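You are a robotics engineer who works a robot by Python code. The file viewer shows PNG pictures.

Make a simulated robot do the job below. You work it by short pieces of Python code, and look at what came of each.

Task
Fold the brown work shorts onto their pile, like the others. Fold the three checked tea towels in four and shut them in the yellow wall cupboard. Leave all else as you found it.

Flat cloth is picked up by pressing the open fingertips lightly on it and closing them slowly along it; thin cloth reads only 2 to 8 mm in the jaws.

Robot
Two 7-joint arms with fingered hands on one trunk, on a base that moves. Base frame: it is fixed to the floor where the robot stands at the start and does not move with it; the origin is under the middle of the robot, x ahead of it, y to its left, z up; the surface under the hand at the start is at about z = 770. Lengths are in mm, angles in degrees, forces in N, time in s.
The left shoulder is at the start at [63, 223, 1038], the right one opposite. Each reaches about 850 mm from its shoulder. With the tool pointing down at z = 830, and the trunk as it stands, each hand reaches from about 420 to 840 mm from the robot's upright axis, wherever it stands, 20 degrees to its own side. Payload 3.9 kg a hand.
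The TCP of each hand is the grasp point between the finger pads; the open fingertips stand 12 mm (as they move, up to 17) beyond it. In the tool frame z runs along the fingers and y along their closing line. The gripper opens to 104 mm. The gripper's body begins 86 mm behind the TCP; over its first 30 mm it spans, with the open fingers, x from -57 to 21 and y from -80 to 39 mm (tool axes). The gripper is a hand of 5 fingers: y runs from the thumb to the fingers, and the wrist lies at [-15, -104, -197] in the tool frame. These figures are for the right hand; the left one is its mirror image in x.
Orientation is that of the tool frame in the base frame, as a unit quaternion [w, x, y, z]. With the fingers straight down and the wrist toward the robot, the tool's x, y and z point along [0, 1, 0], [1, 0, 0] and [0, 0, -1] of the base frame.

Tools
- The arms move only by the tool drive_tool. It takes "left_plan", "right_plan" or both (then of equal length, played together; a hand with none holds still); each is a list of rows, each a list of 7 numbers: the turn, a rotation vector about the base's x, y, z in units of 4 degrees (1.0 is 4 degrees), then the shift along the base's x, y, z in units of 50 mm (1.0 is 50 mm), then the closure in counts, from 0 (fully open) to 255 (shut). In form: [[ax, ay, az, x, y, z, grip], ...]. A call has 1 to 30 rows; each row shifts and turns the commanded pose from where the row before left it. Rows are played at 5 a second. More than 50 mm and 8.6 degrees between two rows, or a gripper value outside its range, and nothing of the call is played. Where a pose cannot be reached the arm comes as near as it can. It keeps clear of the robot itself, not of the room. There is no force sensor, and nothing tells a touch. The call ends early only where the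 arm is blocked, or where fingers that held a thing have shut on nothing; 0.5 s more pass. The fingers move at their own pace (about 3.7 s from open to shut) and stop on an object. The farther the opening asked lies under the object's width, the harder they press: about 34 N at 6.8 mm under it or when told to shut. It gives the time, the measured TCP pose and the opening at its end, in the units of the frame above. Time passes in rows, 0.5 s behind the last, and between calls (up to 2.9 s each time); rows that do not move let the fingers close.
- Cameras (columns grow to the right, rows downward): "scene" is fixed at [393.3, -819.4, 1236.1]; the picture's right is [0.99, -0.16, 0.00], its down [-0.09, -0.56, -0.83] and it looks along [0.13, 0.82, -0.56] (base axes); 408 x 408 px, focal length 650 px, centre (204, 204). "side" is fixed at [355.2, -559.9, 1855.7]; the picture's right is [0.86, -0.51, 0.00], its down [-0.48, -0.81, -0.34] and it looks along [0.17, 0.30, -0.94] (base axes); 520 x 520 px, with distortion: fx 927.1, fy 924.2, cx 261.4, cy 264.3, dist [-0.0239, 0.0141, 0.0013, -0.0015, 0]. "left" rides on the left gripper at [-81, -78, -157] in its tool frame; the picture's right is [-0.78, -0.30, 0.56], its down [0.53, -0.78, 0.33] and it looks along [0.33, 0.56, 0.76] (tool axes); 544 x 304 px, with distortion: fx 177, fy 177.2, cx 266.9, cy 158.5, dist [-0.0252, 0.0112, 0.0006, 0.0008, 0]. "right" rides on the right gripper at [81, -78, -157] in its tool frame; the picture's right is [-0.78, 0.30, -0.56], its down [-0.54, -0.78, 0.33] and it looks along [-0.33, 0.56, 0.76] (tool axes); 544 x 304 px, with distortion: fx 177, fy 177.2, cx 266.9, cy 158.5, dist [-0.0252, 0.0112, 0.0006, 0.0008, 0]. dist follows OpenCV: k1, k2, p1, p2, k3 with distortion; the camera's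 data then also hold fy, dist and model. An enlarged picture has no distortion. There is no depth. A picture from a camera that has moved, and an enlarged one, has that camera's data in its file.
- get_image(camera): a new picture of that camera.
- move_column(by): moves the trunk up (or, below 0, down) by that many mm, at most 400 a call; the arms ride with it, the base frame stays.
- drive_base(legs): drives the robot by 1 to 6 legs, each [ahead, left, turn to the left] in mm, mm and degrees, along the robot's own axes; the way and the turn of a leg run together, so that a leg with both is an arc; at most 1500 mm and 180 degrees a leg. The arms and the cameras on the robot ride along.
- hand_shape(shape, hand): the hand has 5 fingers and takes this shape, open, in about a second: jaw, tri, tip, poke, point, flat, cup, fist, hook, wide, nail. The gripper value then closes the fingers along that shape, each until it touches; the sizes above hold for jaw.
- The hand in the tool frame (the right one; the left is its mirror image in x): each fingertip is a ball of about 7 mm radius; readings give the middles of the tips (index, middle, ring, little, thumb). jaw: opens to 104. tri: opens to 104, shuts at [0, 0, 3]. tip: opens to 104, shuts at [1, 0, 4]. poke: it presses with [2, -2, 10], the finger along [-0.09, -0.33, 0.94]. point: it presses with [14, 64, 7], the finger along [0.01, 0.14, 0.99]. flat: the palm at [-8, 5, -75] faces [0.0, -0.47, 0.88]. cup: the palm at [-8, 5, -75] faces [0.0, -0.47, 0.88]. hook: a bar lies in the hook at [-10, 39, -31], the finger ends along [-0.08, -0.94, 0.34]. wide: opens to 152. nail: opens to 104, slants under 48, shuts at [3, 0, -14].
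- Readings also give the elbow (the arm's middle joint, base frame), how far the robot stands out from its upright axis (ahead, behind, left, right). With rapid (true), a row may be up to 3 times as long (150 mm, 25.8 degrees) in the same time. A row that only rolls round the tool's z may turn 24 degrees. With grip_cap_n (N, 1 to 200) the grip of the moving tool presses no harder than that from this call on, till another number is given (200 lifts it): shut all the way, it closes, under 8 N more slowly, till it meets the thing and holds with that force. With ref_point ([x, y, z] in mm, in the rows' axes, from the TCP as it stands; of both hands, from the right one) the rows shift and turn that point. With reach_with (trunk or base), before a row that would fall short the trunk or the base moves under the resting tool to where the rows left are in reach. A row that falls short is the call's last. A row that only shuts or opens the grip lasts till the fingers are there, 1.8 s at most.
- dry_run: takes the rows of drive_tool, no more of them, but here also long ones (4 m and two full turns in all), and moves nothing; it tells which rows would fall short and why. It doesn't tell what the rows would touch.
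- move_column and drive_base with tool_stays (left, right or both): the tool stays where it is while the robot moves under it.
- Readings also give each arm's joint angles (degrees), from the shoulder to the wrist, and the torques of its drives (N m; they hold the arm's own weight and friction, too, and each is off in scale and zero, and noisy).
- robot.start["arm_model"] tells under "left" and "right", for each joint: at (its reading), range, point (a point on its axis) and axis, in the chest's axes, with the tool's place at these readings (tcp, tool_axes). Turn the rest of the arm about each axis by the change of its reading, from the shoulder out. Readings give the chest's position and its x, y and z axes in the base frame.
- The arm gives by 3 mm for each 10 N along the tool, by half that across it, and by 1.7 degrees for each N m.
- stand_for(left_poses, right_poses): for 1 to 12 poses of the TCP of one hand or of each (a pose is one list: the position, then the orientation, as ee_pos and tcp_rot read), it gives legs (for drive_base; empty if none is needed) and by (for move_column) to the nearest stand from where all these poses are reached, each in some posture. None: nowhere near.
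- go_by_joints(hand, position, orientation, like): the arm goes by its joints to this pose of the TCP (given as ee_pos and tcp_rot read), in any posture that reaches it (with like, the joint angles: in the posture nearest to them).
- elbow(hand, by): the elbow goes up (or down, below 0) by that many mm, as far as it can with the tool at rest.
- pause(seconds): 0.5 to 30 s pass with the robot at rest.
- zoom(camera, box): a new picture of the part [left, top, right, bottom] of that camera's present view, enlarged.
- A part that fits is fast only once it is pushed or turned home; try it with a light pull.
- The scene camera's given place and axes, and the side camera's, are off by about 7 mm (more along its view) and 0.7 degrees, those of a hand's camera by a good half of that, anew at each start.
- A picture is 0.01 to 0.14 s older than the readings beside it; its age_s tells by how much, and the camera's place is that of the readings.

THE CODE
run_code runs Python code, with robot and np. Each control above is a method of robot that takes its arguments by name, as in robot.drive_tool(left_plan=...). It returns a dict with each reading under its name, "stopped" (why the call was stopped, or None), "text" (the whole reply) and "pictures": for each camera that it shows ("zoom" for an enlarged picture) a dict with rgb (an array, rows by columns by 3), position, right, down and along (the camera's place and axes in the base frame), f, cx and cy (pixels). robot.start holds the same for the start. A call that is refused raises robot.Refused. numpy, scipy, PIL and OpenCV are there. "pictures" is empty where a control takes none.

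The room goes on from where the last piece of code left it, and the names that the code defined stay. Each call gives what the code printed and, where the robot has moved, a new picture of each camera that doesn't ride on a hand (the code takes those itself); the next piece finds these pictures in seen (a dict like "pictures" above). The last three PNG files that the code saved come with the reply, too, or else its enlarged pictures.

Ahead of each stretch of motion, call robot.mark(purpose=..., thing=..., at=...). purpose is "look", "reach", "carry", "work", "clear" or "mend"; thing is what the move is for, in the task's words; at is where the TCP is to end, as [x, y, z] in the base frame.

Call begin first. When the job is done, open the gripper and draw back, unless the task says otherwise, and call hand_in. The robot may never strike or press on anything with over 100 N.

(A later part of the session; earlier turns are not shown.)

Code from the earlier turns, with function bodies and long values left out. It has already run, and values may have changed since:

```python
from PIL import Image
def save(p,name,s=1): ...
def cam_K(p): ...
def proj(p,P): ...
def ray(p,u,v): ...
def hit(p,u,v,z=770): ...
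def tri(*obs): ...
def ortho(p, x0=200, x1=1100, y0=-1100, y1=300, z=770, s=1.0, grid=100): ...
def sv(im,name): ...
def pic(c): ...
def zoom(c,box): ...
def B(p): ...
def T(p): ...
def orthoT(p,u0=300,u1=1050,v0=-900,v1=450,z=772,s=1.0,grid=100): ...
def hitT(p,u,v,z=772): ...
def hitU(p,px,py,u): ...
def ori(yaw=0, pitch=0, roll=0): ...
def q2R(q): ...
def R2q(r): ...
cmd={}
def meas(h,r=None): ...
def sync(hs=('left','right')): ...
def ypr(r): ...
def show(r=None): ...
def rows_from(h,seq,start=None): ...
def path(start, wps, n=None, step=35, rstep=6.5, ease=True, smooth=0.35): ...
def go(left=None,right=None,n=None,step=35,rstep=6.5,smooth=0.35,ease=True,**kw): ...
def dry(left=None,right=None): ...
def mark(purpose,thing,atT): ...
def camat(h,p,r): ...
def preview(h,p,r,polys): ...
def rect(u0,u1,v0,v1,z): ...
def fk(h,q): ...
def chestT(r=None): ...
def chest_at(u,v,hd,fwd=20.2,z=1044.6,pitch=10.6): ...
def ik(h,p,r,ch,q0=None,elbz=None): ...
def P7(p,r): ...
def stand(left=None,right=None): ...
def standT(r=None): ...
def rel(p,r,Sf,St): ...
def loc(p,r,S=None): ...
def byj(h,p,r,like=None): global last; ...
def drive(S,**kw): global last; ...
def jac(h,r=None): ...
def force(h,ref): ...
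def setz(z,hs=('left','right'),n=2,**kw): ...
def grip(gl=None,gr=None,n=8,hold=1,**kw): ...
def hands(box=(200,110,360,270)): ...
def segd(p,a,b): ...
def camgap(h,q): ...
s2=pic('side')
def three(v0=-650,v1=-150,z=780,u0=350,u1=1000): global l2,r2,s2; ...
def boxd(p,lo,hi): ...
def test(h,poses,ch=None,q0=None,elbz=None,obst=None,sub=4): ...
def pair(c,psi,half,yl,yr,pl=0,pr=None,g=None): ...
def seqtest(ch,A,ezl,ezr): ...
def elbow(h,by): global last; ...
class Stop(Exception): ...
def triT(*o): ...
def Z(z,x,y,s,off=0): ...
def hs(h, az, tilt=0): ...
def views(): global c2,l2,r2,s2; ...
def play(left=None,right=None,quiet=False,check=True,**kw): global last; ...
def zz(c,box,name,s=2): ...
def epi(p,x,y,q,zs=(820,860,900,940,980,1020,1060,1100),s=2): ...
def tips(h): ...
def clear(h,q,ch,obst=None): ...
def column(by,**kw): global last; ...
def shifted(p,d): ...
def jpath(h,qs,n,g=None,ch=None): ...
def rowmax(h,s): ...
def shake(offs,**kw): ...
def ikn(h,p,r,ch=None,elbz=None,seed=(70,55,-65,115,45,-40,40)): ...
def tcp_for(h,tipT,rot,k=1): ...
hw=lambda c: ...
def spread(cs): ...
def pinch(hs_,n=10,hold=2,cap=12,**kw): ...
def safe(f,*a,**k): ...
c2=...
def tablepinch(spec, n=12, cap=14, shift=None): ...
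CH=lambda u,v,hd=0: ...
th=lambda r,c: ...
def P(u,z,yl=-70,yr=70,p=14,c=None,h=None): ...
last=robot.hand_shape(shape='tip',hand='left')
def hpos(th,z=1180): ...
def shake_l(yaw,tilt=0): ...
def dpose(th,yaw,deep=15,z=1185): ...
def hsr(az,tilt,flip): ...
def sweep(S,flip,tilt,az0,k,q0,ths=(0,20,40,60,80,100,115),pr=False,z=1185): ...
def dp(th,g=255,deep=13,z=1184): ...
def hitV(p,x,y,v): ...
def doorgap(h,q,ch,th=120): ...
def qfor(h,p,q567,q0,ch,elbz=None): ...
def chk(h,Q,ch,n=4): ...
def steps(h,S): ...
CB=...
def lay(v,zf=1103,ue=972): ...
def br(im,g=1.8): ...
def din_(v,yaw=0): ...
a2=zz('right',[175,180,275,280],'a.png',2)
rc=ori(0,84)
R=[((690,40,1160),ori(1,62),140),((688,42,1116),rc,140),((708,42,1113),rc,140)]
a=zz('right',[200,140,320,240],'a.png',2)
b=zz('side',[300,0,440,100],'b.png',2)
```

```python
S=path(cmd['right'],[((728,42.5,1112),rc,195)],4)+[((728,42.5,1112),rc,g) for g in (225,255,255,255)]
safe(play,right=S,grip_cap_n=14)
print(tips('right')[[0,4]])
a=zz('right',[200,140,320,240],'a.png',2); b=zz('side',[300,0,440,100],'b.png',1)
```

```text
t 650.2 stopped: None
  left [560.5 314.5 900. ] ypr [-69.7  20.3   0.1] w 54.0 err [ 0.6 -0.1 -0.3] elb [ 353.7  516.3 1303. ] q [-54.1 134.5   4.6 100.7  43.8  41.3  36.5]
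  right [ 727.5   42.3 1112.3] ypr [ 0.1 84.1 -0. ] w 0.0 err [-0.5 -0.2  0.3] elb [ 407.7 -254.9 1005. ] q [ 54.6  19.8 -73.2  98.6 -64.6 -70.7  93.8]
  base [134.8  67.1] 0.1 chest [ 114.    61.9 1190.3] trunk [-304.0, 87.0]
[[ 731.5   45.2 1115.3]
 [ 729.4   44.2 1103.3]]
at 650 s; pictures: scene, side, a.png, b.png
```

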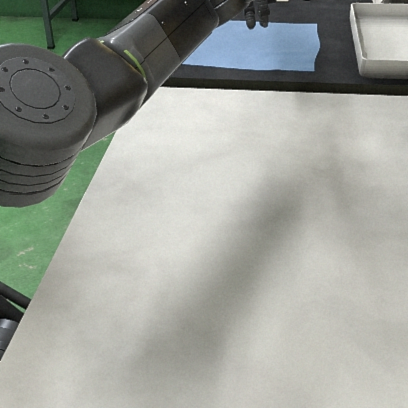

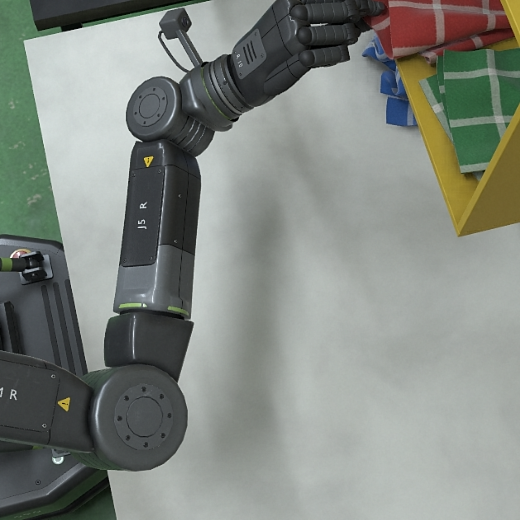

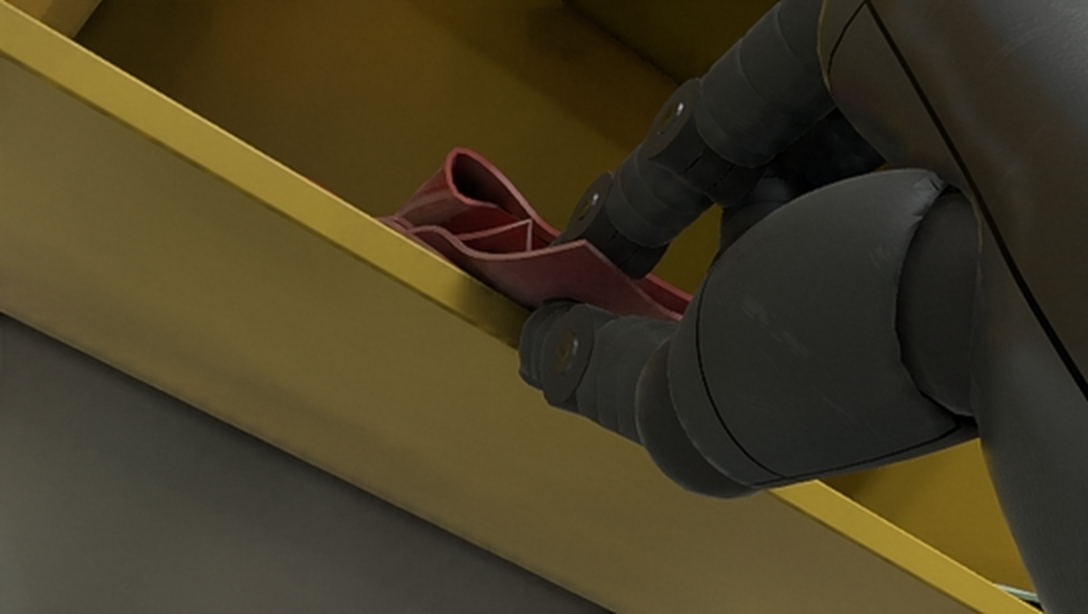

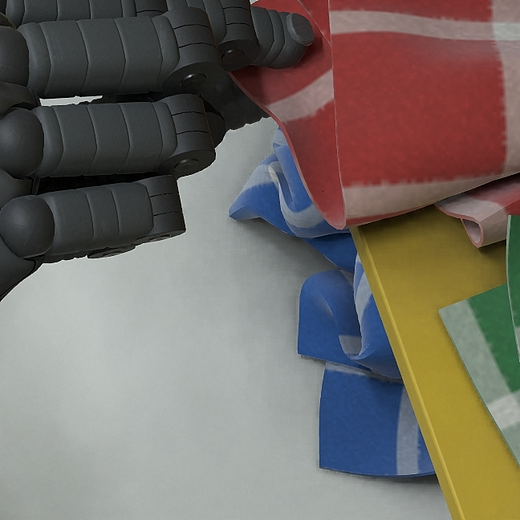

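```python
R=[((705,48,1135),ori(0,84),255),((685,55,1255),ori(0,76),255)]
test('right',R,obst=CB)
safe(go,right=R,step=22)
a=zz('right',[130,130,350,304],'a.png',2)
```

```text
r [ 705.   48. 1135.] e 0.0 q [ 55.  20. -72. 104. -62. -73.  88.] elb [ 409. -253. 1007.] cam 107 cup/table [ 66 166]
   r [ 685.   55. 1255.] e 0.0 q [ 68.  16. -63. 115. -35. -80.  65.] elb [ 449. -232. 1068.] cam 107 cup/table [ 99 179]
t 652.4 stopped: None
  left [560.5 314.5 899.8] ypr [-69.7  20.3  -0. ] w 54.0 err [ 0.6 -0.1 -0.5] elb [ 353.7  516.3 1303. ] q [-54.1 134.5   4.6 100.7  43.9  41.3  36.5]
  right [ 684.2   54.6 1254.7] ypr [ 0.1 75.8 -0.3] w 0.0 err [-0.8 -0.4 -0.3] elb [ 449.4 -233.5 1068. ] q [ 67.6  15.7 -62.5 115.3 -34.9 -80.   64. ]
  base [134.7  67.1] 0.1 chest [ 114.    62.2 1190.3] trunk [-304.0, 87.0]
at 652 s; pictures: scene, side, a.png
```

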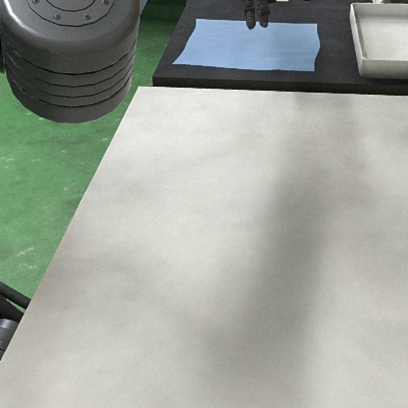

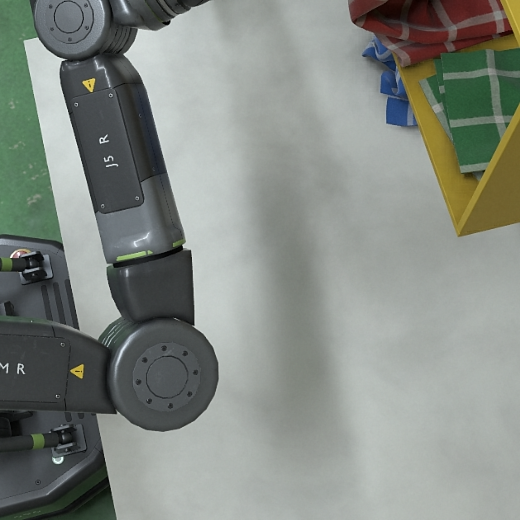

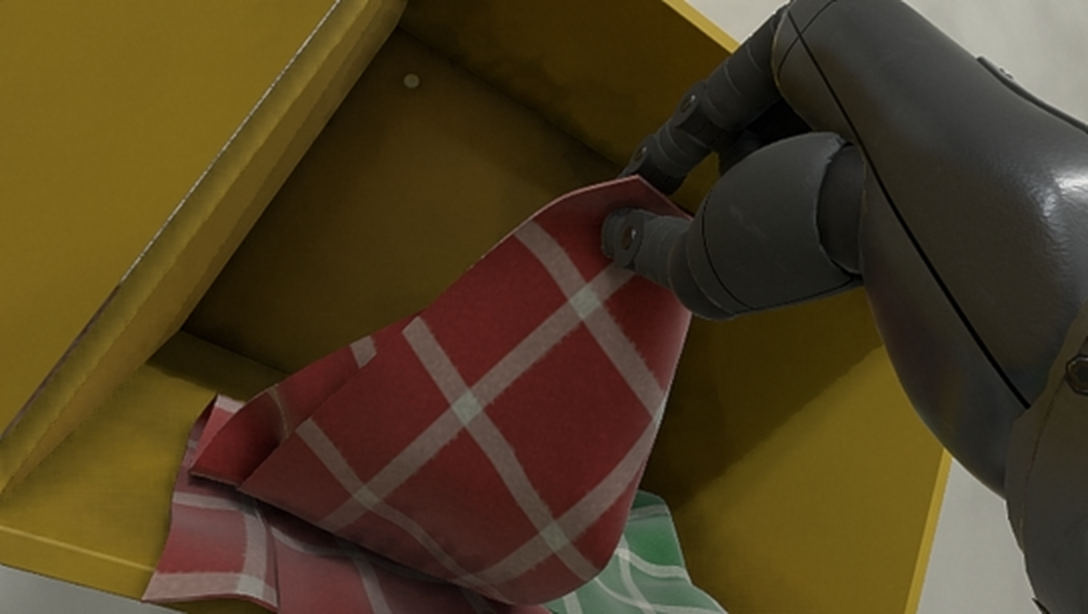

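```python
ql=np.array(last['left_joint angles'])
print([doorgap('left',ql,CH(u,v)) for u,v in ((135,67),(80,67),(20,67),(-85,67),(-85,20),(-85,-40),(-85,-120))])
last=robot.drive_base(legs=[[-220,0,0],[0,-190,0]]); sync(); show()
views(); save(c2,'c.png',2)
```

```text
[74, 70, 57, 76, 71, 68, 68]
t 658.8 stopped: None
  left [341.2 126.7 899.8] ypr [-69.6  20.3   0. ] w 54.0 err [0. 0. 0.] elb [ 134.3  328.1 1303. ] q [-54.1 134.5   4.5 100.7  43.8  41.3  36.5]
  right [ 465.8 -132.6 1255.4] ypr [ 0.1 75.8 -0.3] w 0.0 err [0. 0. 0.] elb [ 230.9 -421.5 1068. ] q [ 67.6  15.6 -62.5 115.1 -34.9 -79.9  64.1]
  base [ -84.4 -130.4] 0.1 chest [-104.7 -126.6 1190.4] trunk [-305.0, 87.0]
at 659 s; pictures: scene, side, a.png, b.png, c.png
```

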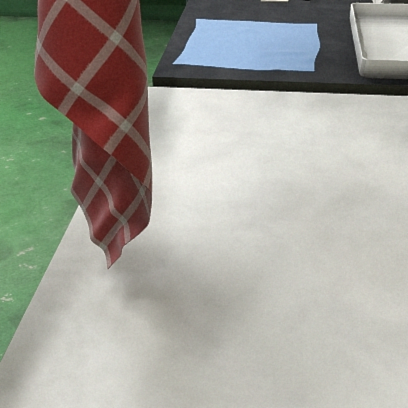

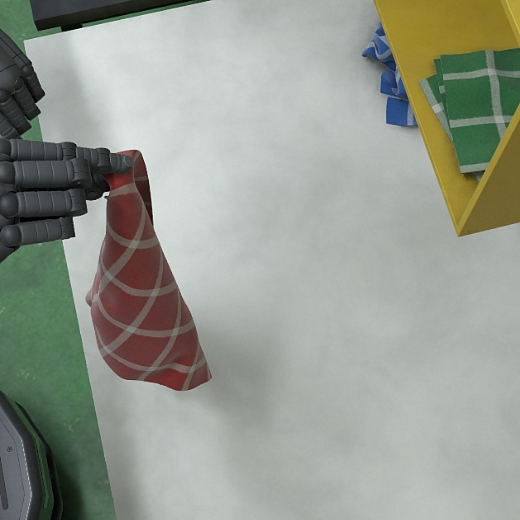

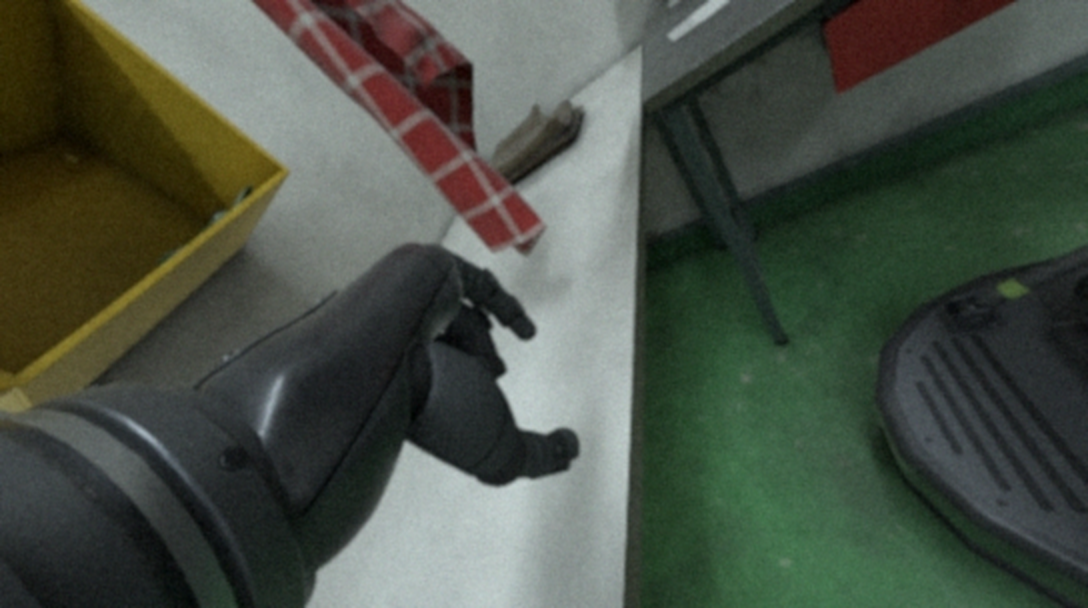

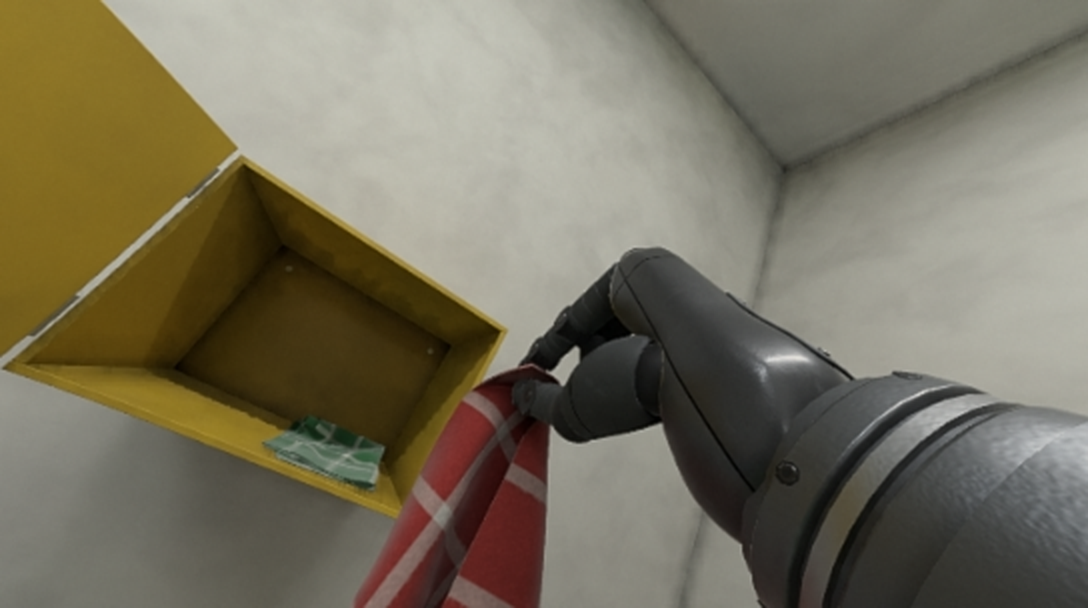

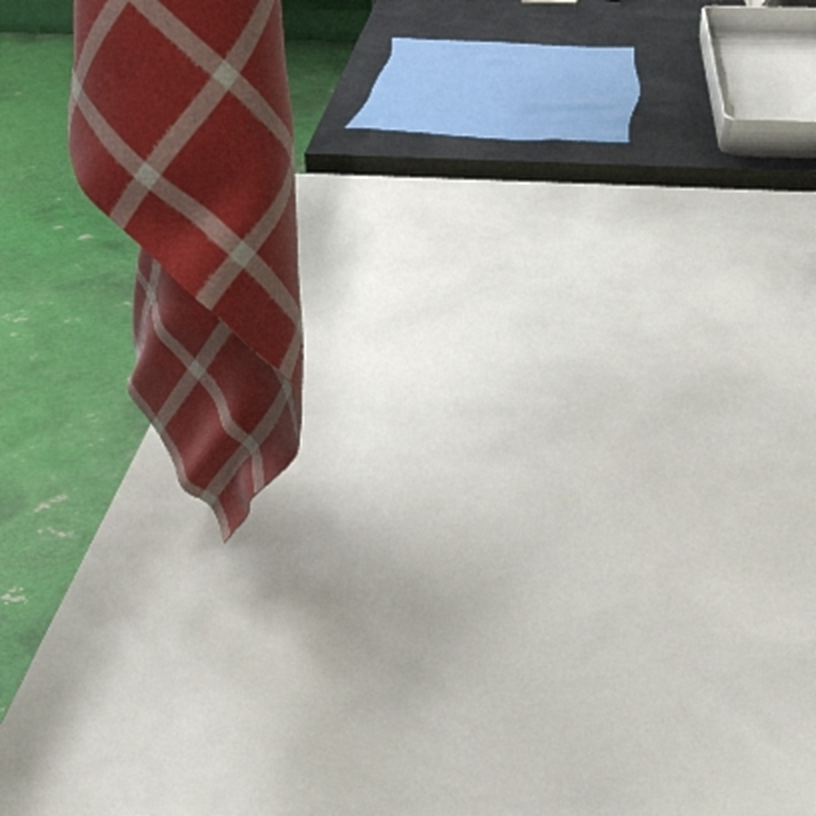

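```python
a=zz('left',[180,30,310,140],'a.png',2); b=zz('scene',[30,90,190,280],'b.png',2); c=zz('side',[60,240,240,410],'c.png',2)
```

```text
at 663 s; pictures: a.png, b.png, c.png
```

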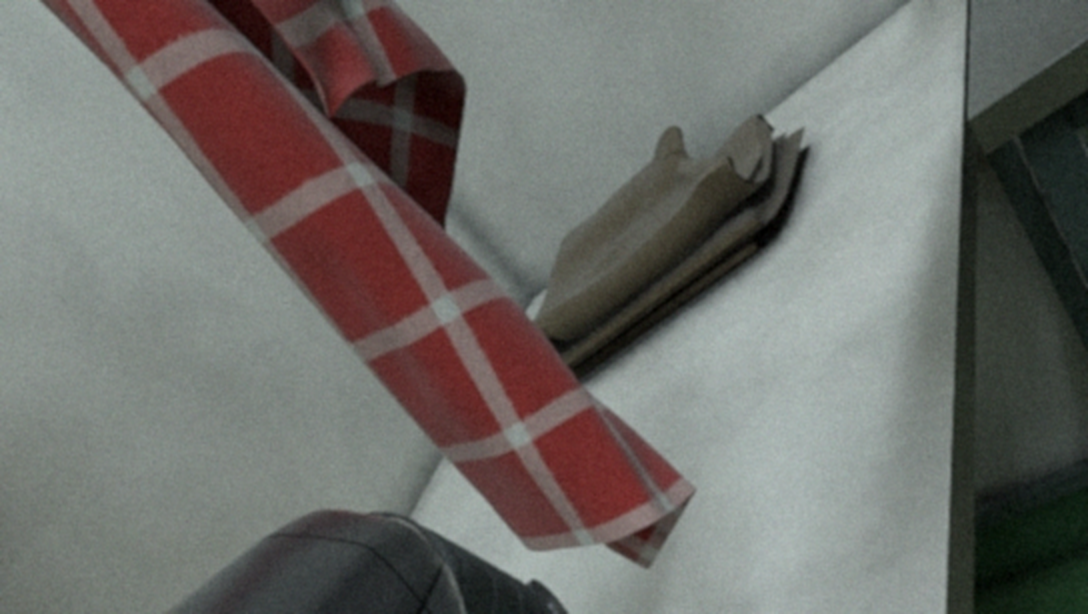

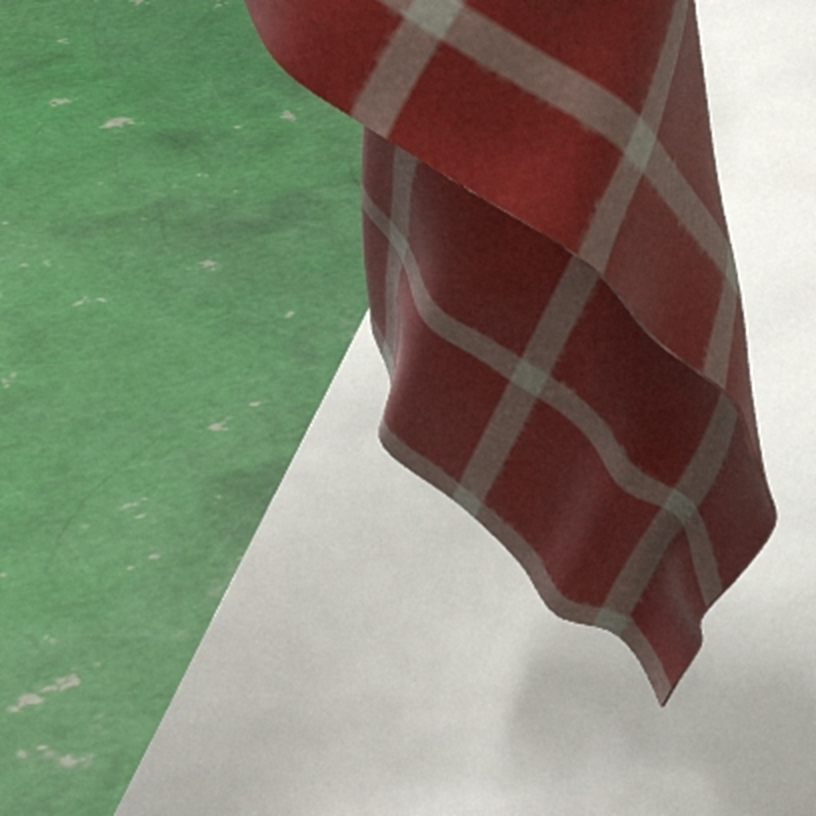

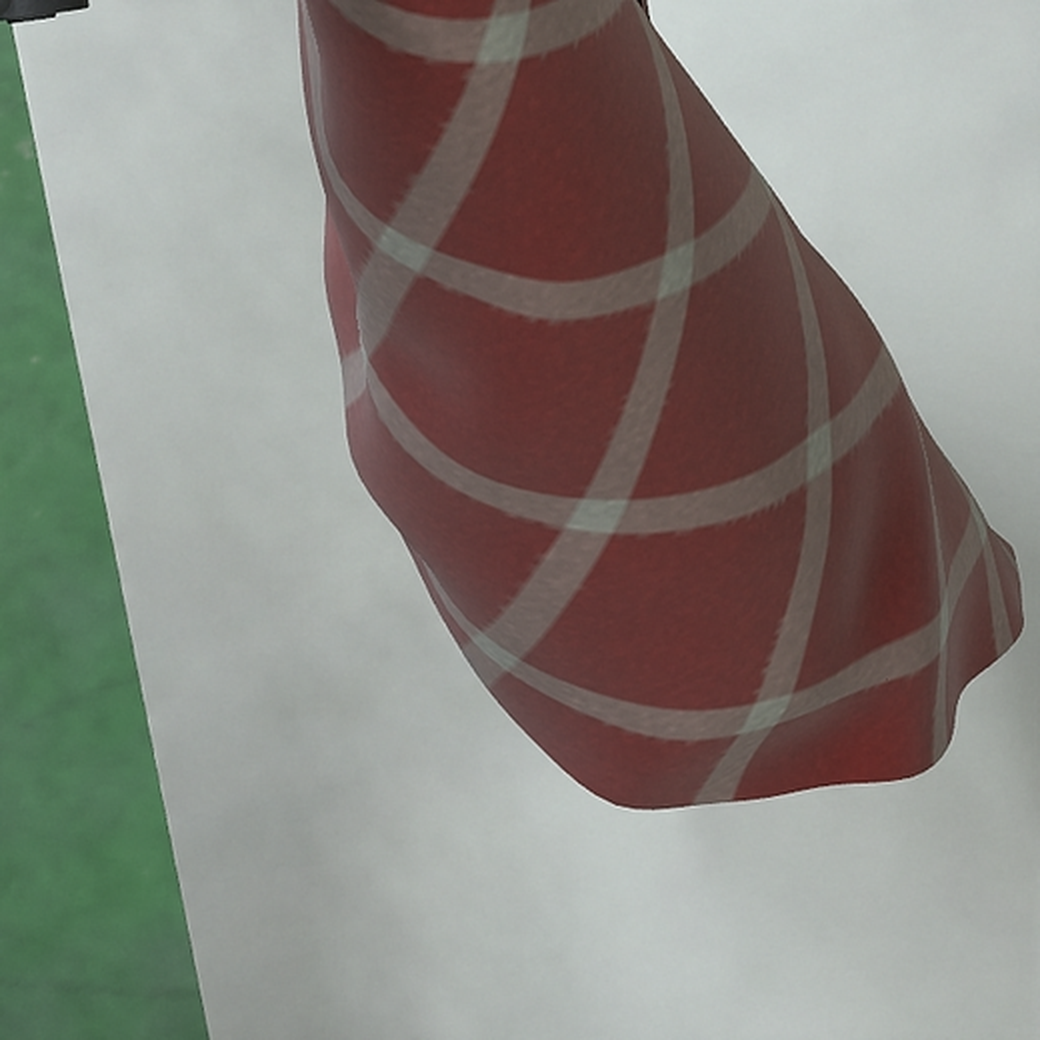

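```python
ch=chestT()
print('C3',triT((a,648/2,567/2),(b,664/2,706/2)),'turn',triT((a,693/2,490/2),(b,380/2,436/2)))
def hsl(az,tilt): return hsr(az,tilt,0)
pt=(360,90,950); rt=hsl(-80,25)
qb=ikn('left',pt,rt,ch,elbz=1020,seed=(40,50,-60,100,60,-50,40))
ql=np.array(last['left_joint angles']); chk('left',[ql,qb],ch,10)
test('right',[((445,-125,1255),ori(45,66),0),((430,-120,1255),ori(90,60),0)],obst=CB)
```

```text
C3 (array([ 504.9, -152.6,  808.3]), [1.1, 1.1]) turn (array([ 428.1, -112. ,  854.9]), [0.8, 0.8])
  ikn left [  1.  60. -12. 115.  86. -25.  43.] e 0.0 elb [ -51.  380. 1020.] cam 107 (362, 154)
[361. 167. 916.] [-49. 127.   3. 102.  48.  35.  37.] elb [  98.  361. 1299.] 76 (342, 177) 107
[373. 201. 928.] [-43. 120.   1. 104.  52.  28.  38.] elb [  61.  384. 1289.] 77 (344, 169) 107
[378. 229. 934.] [-38. 112.  -1. 105.  57.  21.  39.] elb [  26.  403. 1271.] 61 (353, 160) 107
[377. 247. 934.] [-32. 105.  -2. 107.  61.  15.  39.] elb [  -5.  416. 1245.] 59 (365, 152) 107
[374. 252. 930.] [-27.  97.  -4. 108.  65.   8.  40.] elb [ -31.  424. 1214.] 67 (376, 143) 107
[371. 244. 925.] [-21.  90.  -6. 110.  69.   2.  41.] elb [ -50.  426. 1177.] 79 (382, 136) 107
[368. 222. 921.] [-16.  82.  -7. 111.  74.  -5.  41.] elb [ -62.  423. 1138.] 92 (383, 131) 107
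[366. 188. 922.] [-10.  75.  -9. 112.  78. -12.  42.] elb [ -66.  414. 1097.] 108 (378, 136) 107
[364. 142. 931.] [ -5.  68. -11. 114.  82. -18.  43.] elb [ -62.  400. 1058.] 127 (370, 148) 107
[360.  90. 950.] [  1.  60. -12. 115.  86. -25.  43.] elb [ -51.  380. 1020.] 151 (362, 154) 107
   r [ 445. -125. 1255.] e 0.0 q [ 77.  42. -62. 116.  11. -25.  69.] elb [ 184. -553. 1134.] cam 107 cup/table [299 190]
   r [ 430. -120. 1255.] e 0.0 q [101.  37. -92.  78.  12.  48.  90.] elb [ 206. -527. 1236.] cam 100 cup/table [241 290]
at 663 s; pictures: none, as the robot has not moved
```

```python
for tgt in (((420,-120,1255),ori(88,15),0),((420,-120,1255),ori(88,30),0),((420,-170,1255),ori(85,25),0)):
    test('right',[((445,-125,1255),ori(25,40),0),tgt],obst=CB,sub=6)
```

```text
r [ 445. -125. 1255.] e 0.0 q [ 79.  21. -45. 113.  32. -80.  43.] elb [ 242. -452. 1138.] cam 107 cup/table [302 196]
   r [ 420. -120. 1255.] e 0.0 q [ 91.  11. -35.  66.  95. -95. -30.] elb [ 259. -398. 1202.] cam 93 cup/table [251 257]
   r [ 445. -125. 1255.] e 0.0 q [ 79.  21. -45. 113.  32. -80.  43.] elb [ 242. -452. 1138.] cam 107 cup/table [302 196]
   r [ 420. -120. 1255.] e 0.0 q [ 82.  15. -30.  74. 100. -85. -31.] elb [ 253. -421. 1153.] cam 96 cup/table [252 245]
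   r [ 445. -125. 1255.] e 0.0 q [ 79.  21. -45. 113.  32. -80.  43.] elb [ 242. -452. 1138.] cam 107 cup/table [302 196]
   r [ 420. -170. 1255.] e 0.0 q [ 83.  20. -29.  75. 100. -90. -29.] elb [ 246. -449. 1162.] cam 95 cup/table [257 250]
at 663 s; pictures: none, as the robot has not moved
```

```python
mark('reach','red tea towel',(440,-70,880))
byj('left',pt,rt,like=qb)
safe(go,right=[((455,-130,1256),ori(25,42),255),((440,-135,1258),ori(88,30),255)],rstep=5.5)
views(); save(c2,'c.png',2)
```

```text
t 666.4 stopped: None
  left [360.6  90.  949.7] ypr [  9.9  -0.1 -65. ] w 54.0 err [ 0.6  0.  -0.3] elb [ -51.4  376.5 1022. ] q [  0.7  59.8 -12.  114.9  87.9 -25.4  41.6]
  right [ 465.5 -133.2 1255.5] ypr [ 0.2 76.  -0.3] w 0.0 err [-0.3 -0.6  0.1] elb [ 230.9 -421.5 1068. ] q [ 67.6  15.7 -62.4 115.1 -34.9 -79.8  64.1]
  base [ -84.5 -130.3] 0.1 chest [-105.5 -126.6 1190.6] trunk [-305.0, 87.0]
t 672.1 stopped: None
  left [360.5  90.6 949.5] ypr [  9.9  -0.1 -65. ] w 54.0 err [ 0.5  0.6 -0.5] elb [ -52.4  376.2 1022. ] q [  0.4  60.1 -11.7 115.   88.1 -25.3  41.6]
  right [ 439.9 -135.3 1257.3] ypr [87.8 30.2  0.2] w 0.0 err [-0.1 -0.3 -0.7] elb [ 250.9 -436.5 1172. ] q [ 85.7  17.3 -34.8  67.7 105.3 -83.6 -35.5]
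  base [ -84.5 -130.3] 0.1 chest [-104.9 -127.1 1189.5] trunk [-305.0, 87.0]
at 672 s; pictures: scene, side, a.png, b.png, c.png
```

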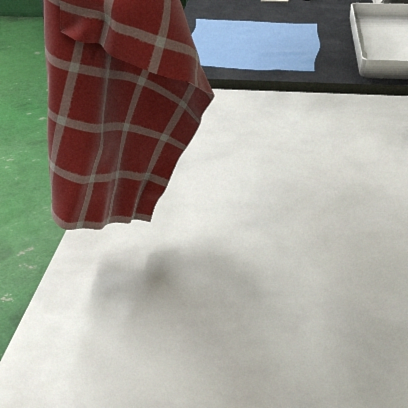

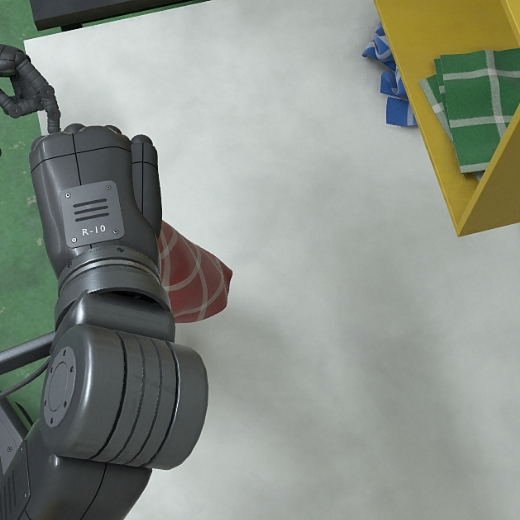

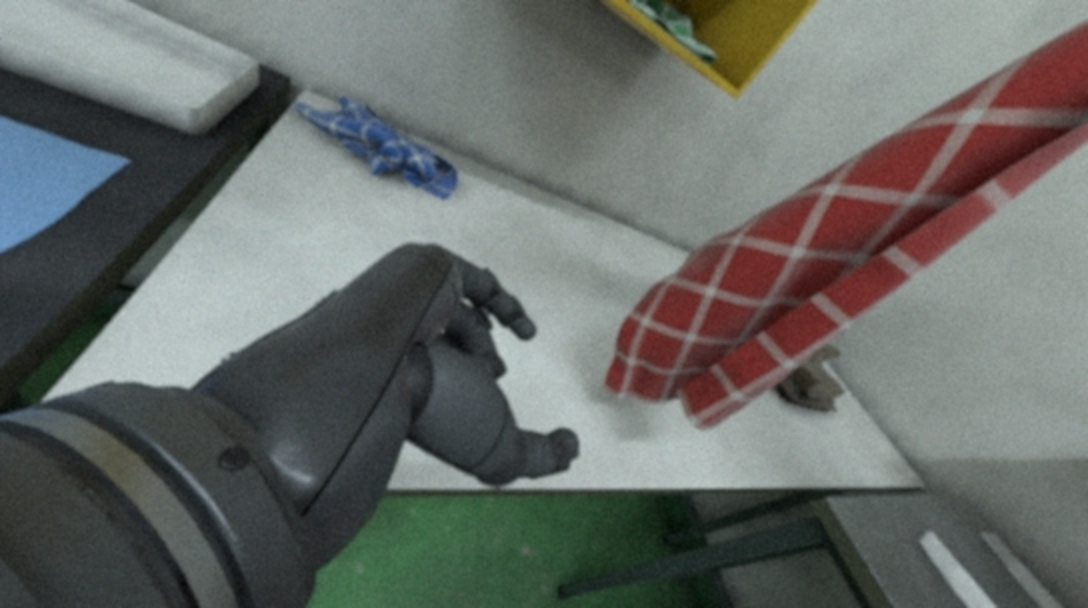

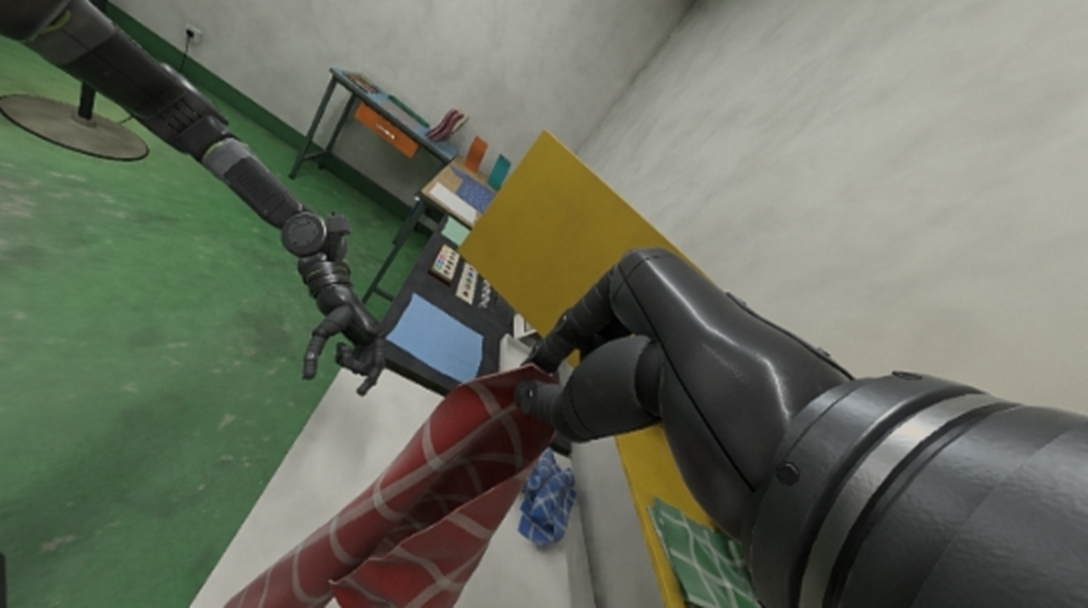

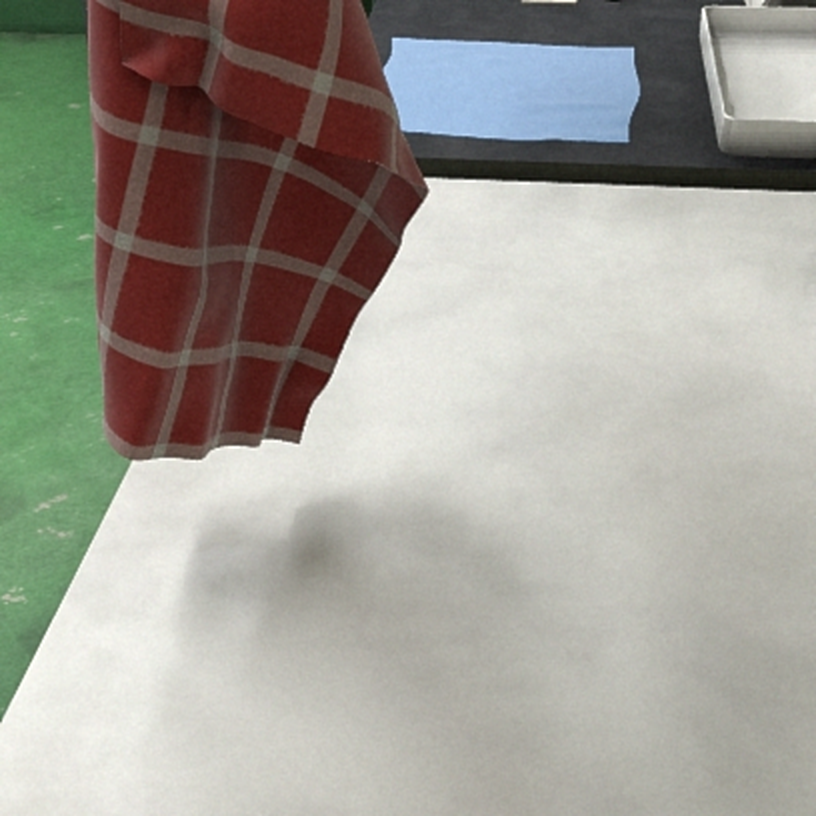

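```python
a=zz('left',[290,120,440,230],'a.png',2); b=zz('scene',[30,90,190,250],'b.png',2); c=zz('right',[100,230,260,304],'c.png',2)
```

```text
at 677 s; pictures: a.png, b.png, c.png
```

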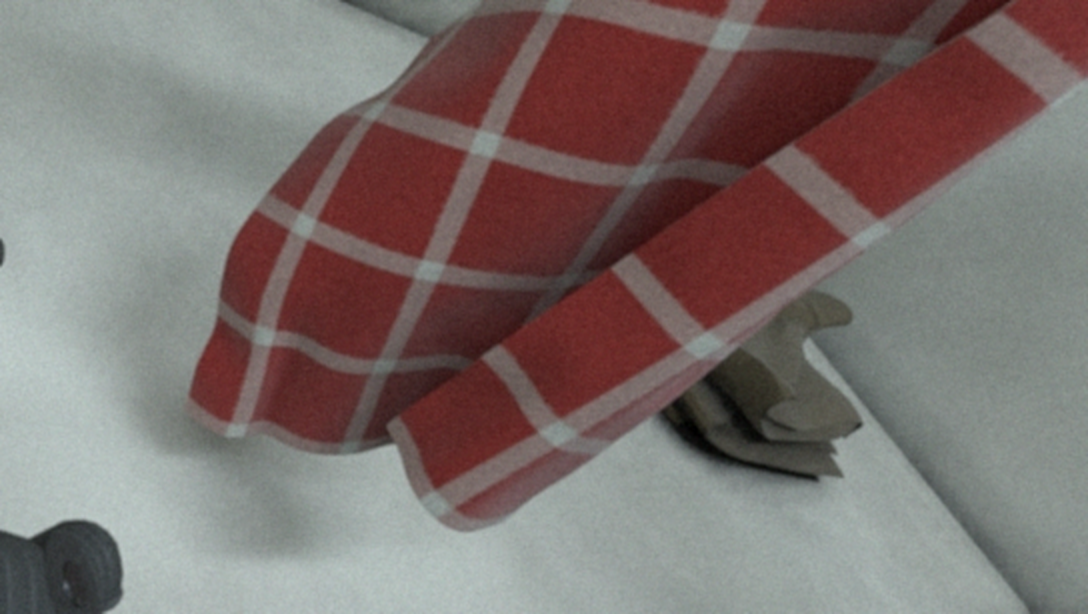

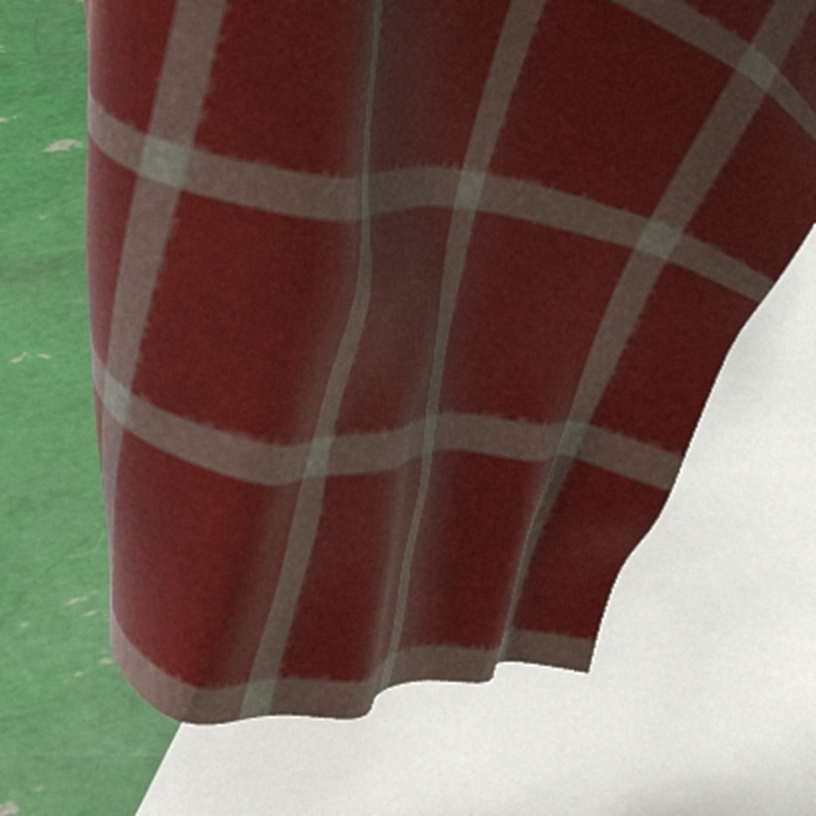

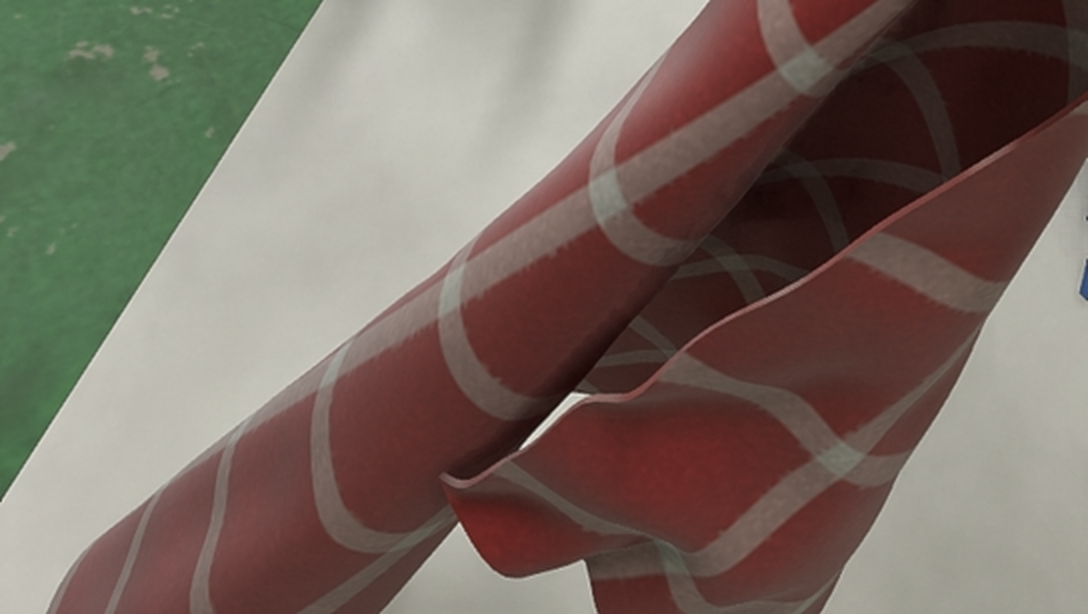

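```python
pin=tips('right')[[0,4]].mean(0); print(pin)
def onsph(p,x,y,c,R):
    o_=T(p['position']); d=hitT(p,x,y,800)-o_; d/=np.linalg.norm(d); m=o_-c; bq=m@d; disc=bq*bq-(m@m-R*R)
    return o_+d*(-bq-np.sqrt(max(disc,0))), o_+d*(-bq+np.sqrt(max(disc,0)))
print('C2',onsph(a,390/2,425/2,pin,373)); print('s37',onsph(a,435/2,505/2,pin,374))
print('edge#2',onsph(a,493/2,352/2,pin,320),'x37',onsph(a,560/2,433/2,pin,321))
print('C3',triT((a,188/2,400/2),(b,590/2,672/2)))
print('s124',triT((a,345/2,452/2),(b,385/2,688/2)))
print(T(a['position']))
```

```text
[ 439.2 -136.9 1253.2]
C2 (array([ 285. ,  145.1, 1064. ]), array([ 420. , -124.5,  880.9]))
s37 (array([ 281.2,  144.2, 1063.8]), array([ 387.3, -126.2,  882.9]))
edge#2 (array([ 328.5,   58.8, 1025.5]), array([ 416.9, -116.7,  934.6])) x37 (array([ 316.8,   53. , 1025.2]), array([ 386.3, -124.6,  936.8]))
C3 (array([469.3, -98.7, 809.1]), [0.6, 0.6])
s124 (array([ 436.4, -149.2,  838. ]), [2.5, 2.5])
[ 265.7  183.7 1090.2]
at 677 s; pictures: none, as the robot has not moved
```

```python
for az in (-120,-135):
    r_=hsl(az,20); p_=np.array([412,-128,895])
    test('left',[((440,40,930),hsl(-100,22),0),(p_-r_.apply([0,0,70]),r_,0),(p_,r_,0)],obst=CB)
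test('right',[((440,-135,1258),ori(112,36),0)],obst=CB)
```

```text
l [440.  40. 930.] e 0.0 q [ 30.  38. -22.  82. 105. -55.  10.] elb [ 72. 293. 963.] cam 107 cup/table [274 127]
   l [445. -71. 919.] e 0.0 q [ 44.  21. -31.  62. 107. -69.  -2.] elb [153. 208. 971.] cam 107 cup/table [246 112]
   l [ 412. -128.  895.] e 0.0 q [ 38.  19. -34.  70. 103. -62.   1.] elb [132. 194. 945.] cam 107 cup/table [257  88]
   l [440.  40. 930.] e 0.0 q [ 30.  38. -22.  82. 105. -55.  10.] elb [ 72. 293. 963.] cam 107 cup/table [274 127]
   l [459. -81. 919.] e 0.0 q [ 62.   9. -33.  23. 107. -89. -23.] elb [ 225.  138. 1042.] cam 100 cup/table [197 112]
   l [ 412. -128.  895.] e 0.0 q [ 49.  12. -34.  49. 106. -80. -12.] elb [181. 154. 979.] cam 103 cup/table [210  88]
   r [ 440. -135. 1258.] e 0.0 q [  95.    5.  -32.   31.  116. -106.  -64.] elb [ 261. -365. 1224.] cam 45 cup/table [190 295]
at 677 s; pictures: none, as the robot has not moved
```

```python
R=[((385,-115,1260),ori(106,38),255)]
r_=hsl(-128,20); p_=np.array([365,-112,897])
L=[((410,30,935),hsl(-105,22),140),(p_-r_.apply([0,0,85]),r_,150)]
test('right',R,obst=CB); test('left',L,obst=CB)
```

```text
r [ 385. -115. 1260.] e 0.0 q [ 81.  13. -30.  67. 117. -90. -44.] elb [ 255. -410. 1149.] cam 83 cup/table [242 268]
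   l [410.  30. 935.] e 0.0 q [ 28.  39. -22.  86. 107. -57.   9.] elb [ 63. 299. 963.] cam 107 cup/table [292 132]
   l [414. -49. 926.] e 0.0 q [ 44.  24. -31.  62. 110. -78.  -5.] elb [151. 221. 976.] cam 107 cup/table [258 119]
at 677 s; pictures: none, as the robot has not moved
```

```python
show()
```

```text
t 672.1 stopped: None
  left [360.5  90.6 949.5] ypr [  9.9  -0.1 -65. ] w 54.0 err [ 0.5  0.6 -0.5] elb [ -52.4  376.2 1022. ] q [  0.4  60.1 -11.7 115.   88.1 -25.3  41.6]
  right [ 439.9 -135.3 1257.3] ypr [87.8 30.2  0.2] w 0.0 err [-0.1 -0.3 -0.7] elb [ 250.9 -436.5 1172. ] q [ 85.7  17.3 -34.8  67.7 105.3 -83.6 -35.5]
  base [ -84.5 -130.3] 0.1 chest [-104.9 -127.1 1189.5] trunk [-305.0, 87.0]
at 677 s; pictures: none, as the robot has not moved
```

```python
views()
save(s2,'c.png',2)
print(R,L)
print(tips('left'))
```

```text
[((385, -115, 1260), Rotation.from_matrix(array([[-1. , -0.2, -0.2],
                            [-0.3,  0.8,  0.6],
                            [-0. ,  0.6, -0.8]])), 255)] [((410, 30, 935), Rotation.from_matrix(array([[ 0.1,  1. , -0.2],
                            [ 0.4, -0.3, -0.9],
                            [-0.9,  0. , -0.4]])), 140), (array([414.2, -49.1, 926.1]), Rotation.from_matrix(array([[ 0.2,  0.8, -0.6],
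                            [ 0.3, -0.6, -0.7],
                            [-0.9, -0. , -0.3]])), 150)]
[[394.4  93.5 948.5]
 [348.8 135.3 961.8]
 [344.  149.  950.6]
 [340.5 159.7 943.6]
 [326.4  82.7 948.5]]
at 679 s; pictures: a.png, b.png, c.png
```

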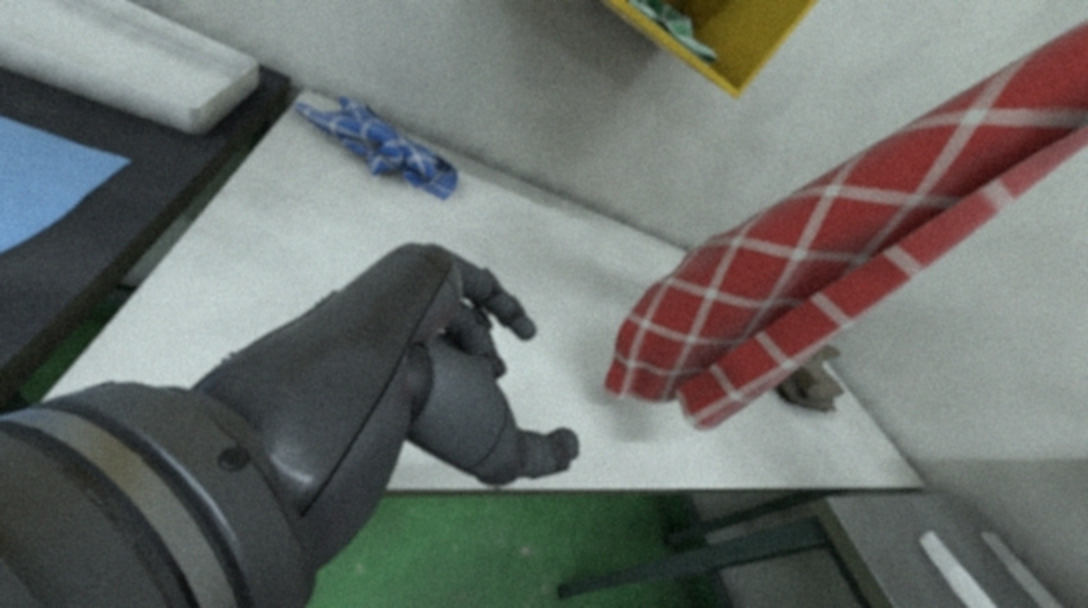

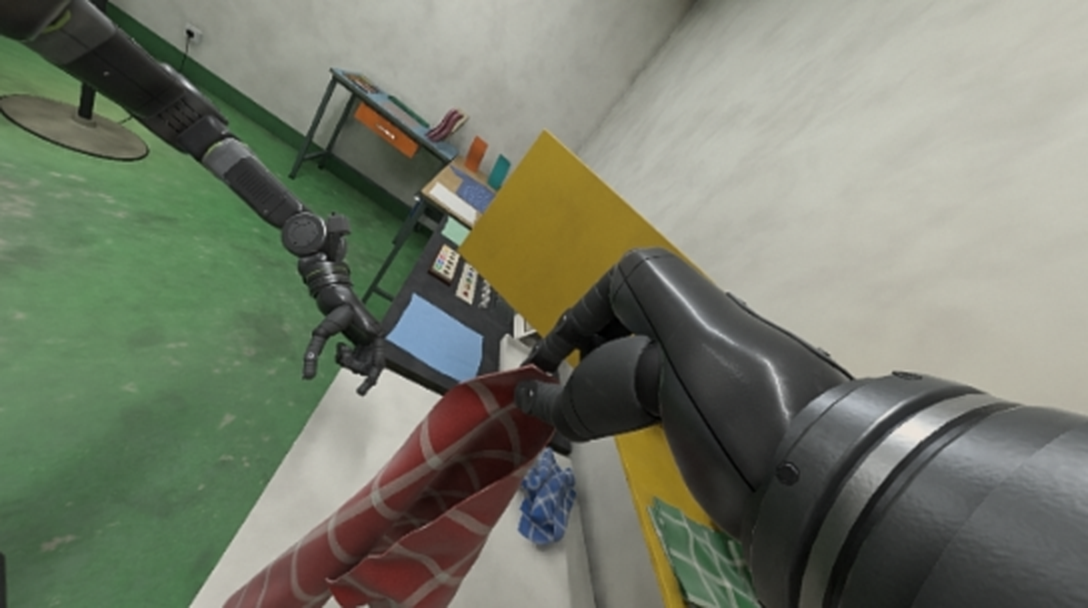

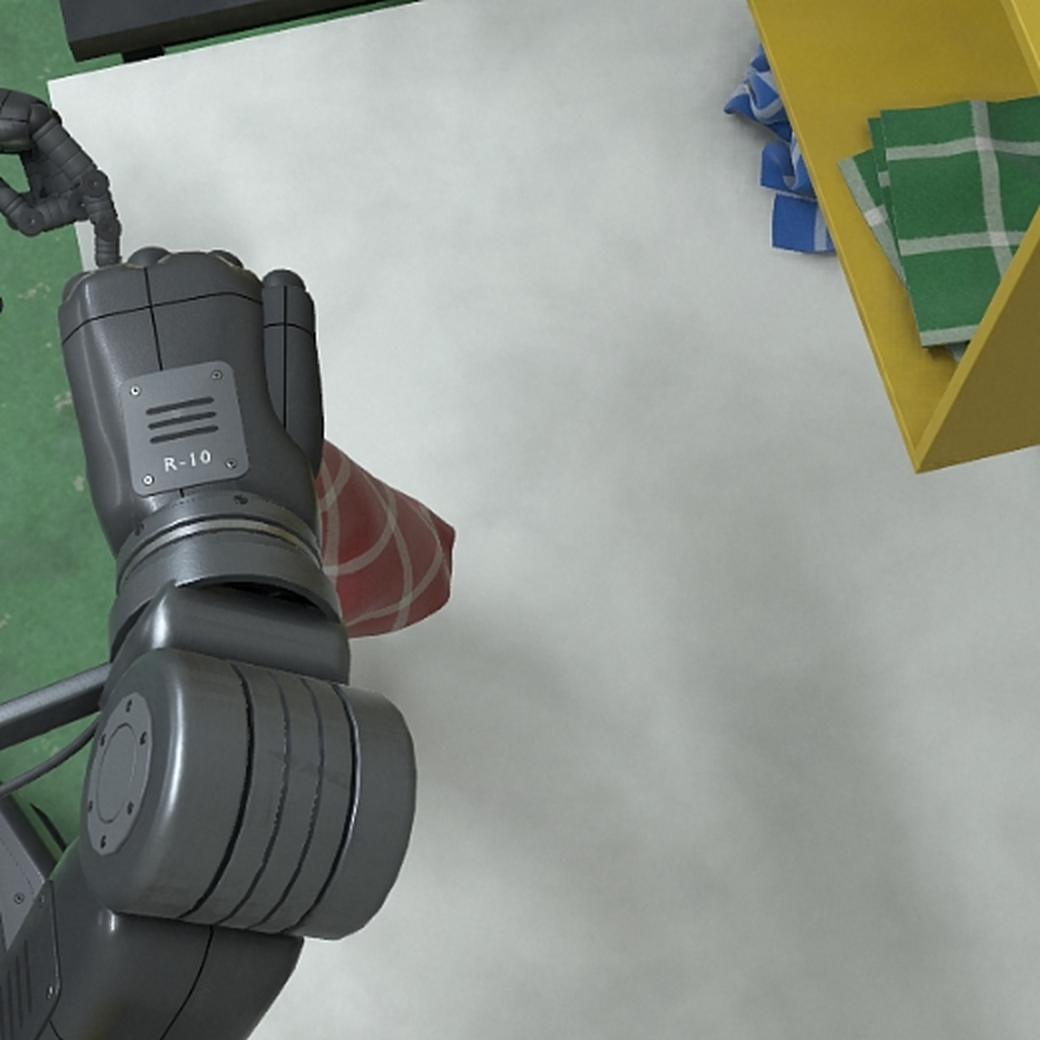

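```python
save(c2,'d.png',2)
```

```text
at 679 s; pictures: d.png
```

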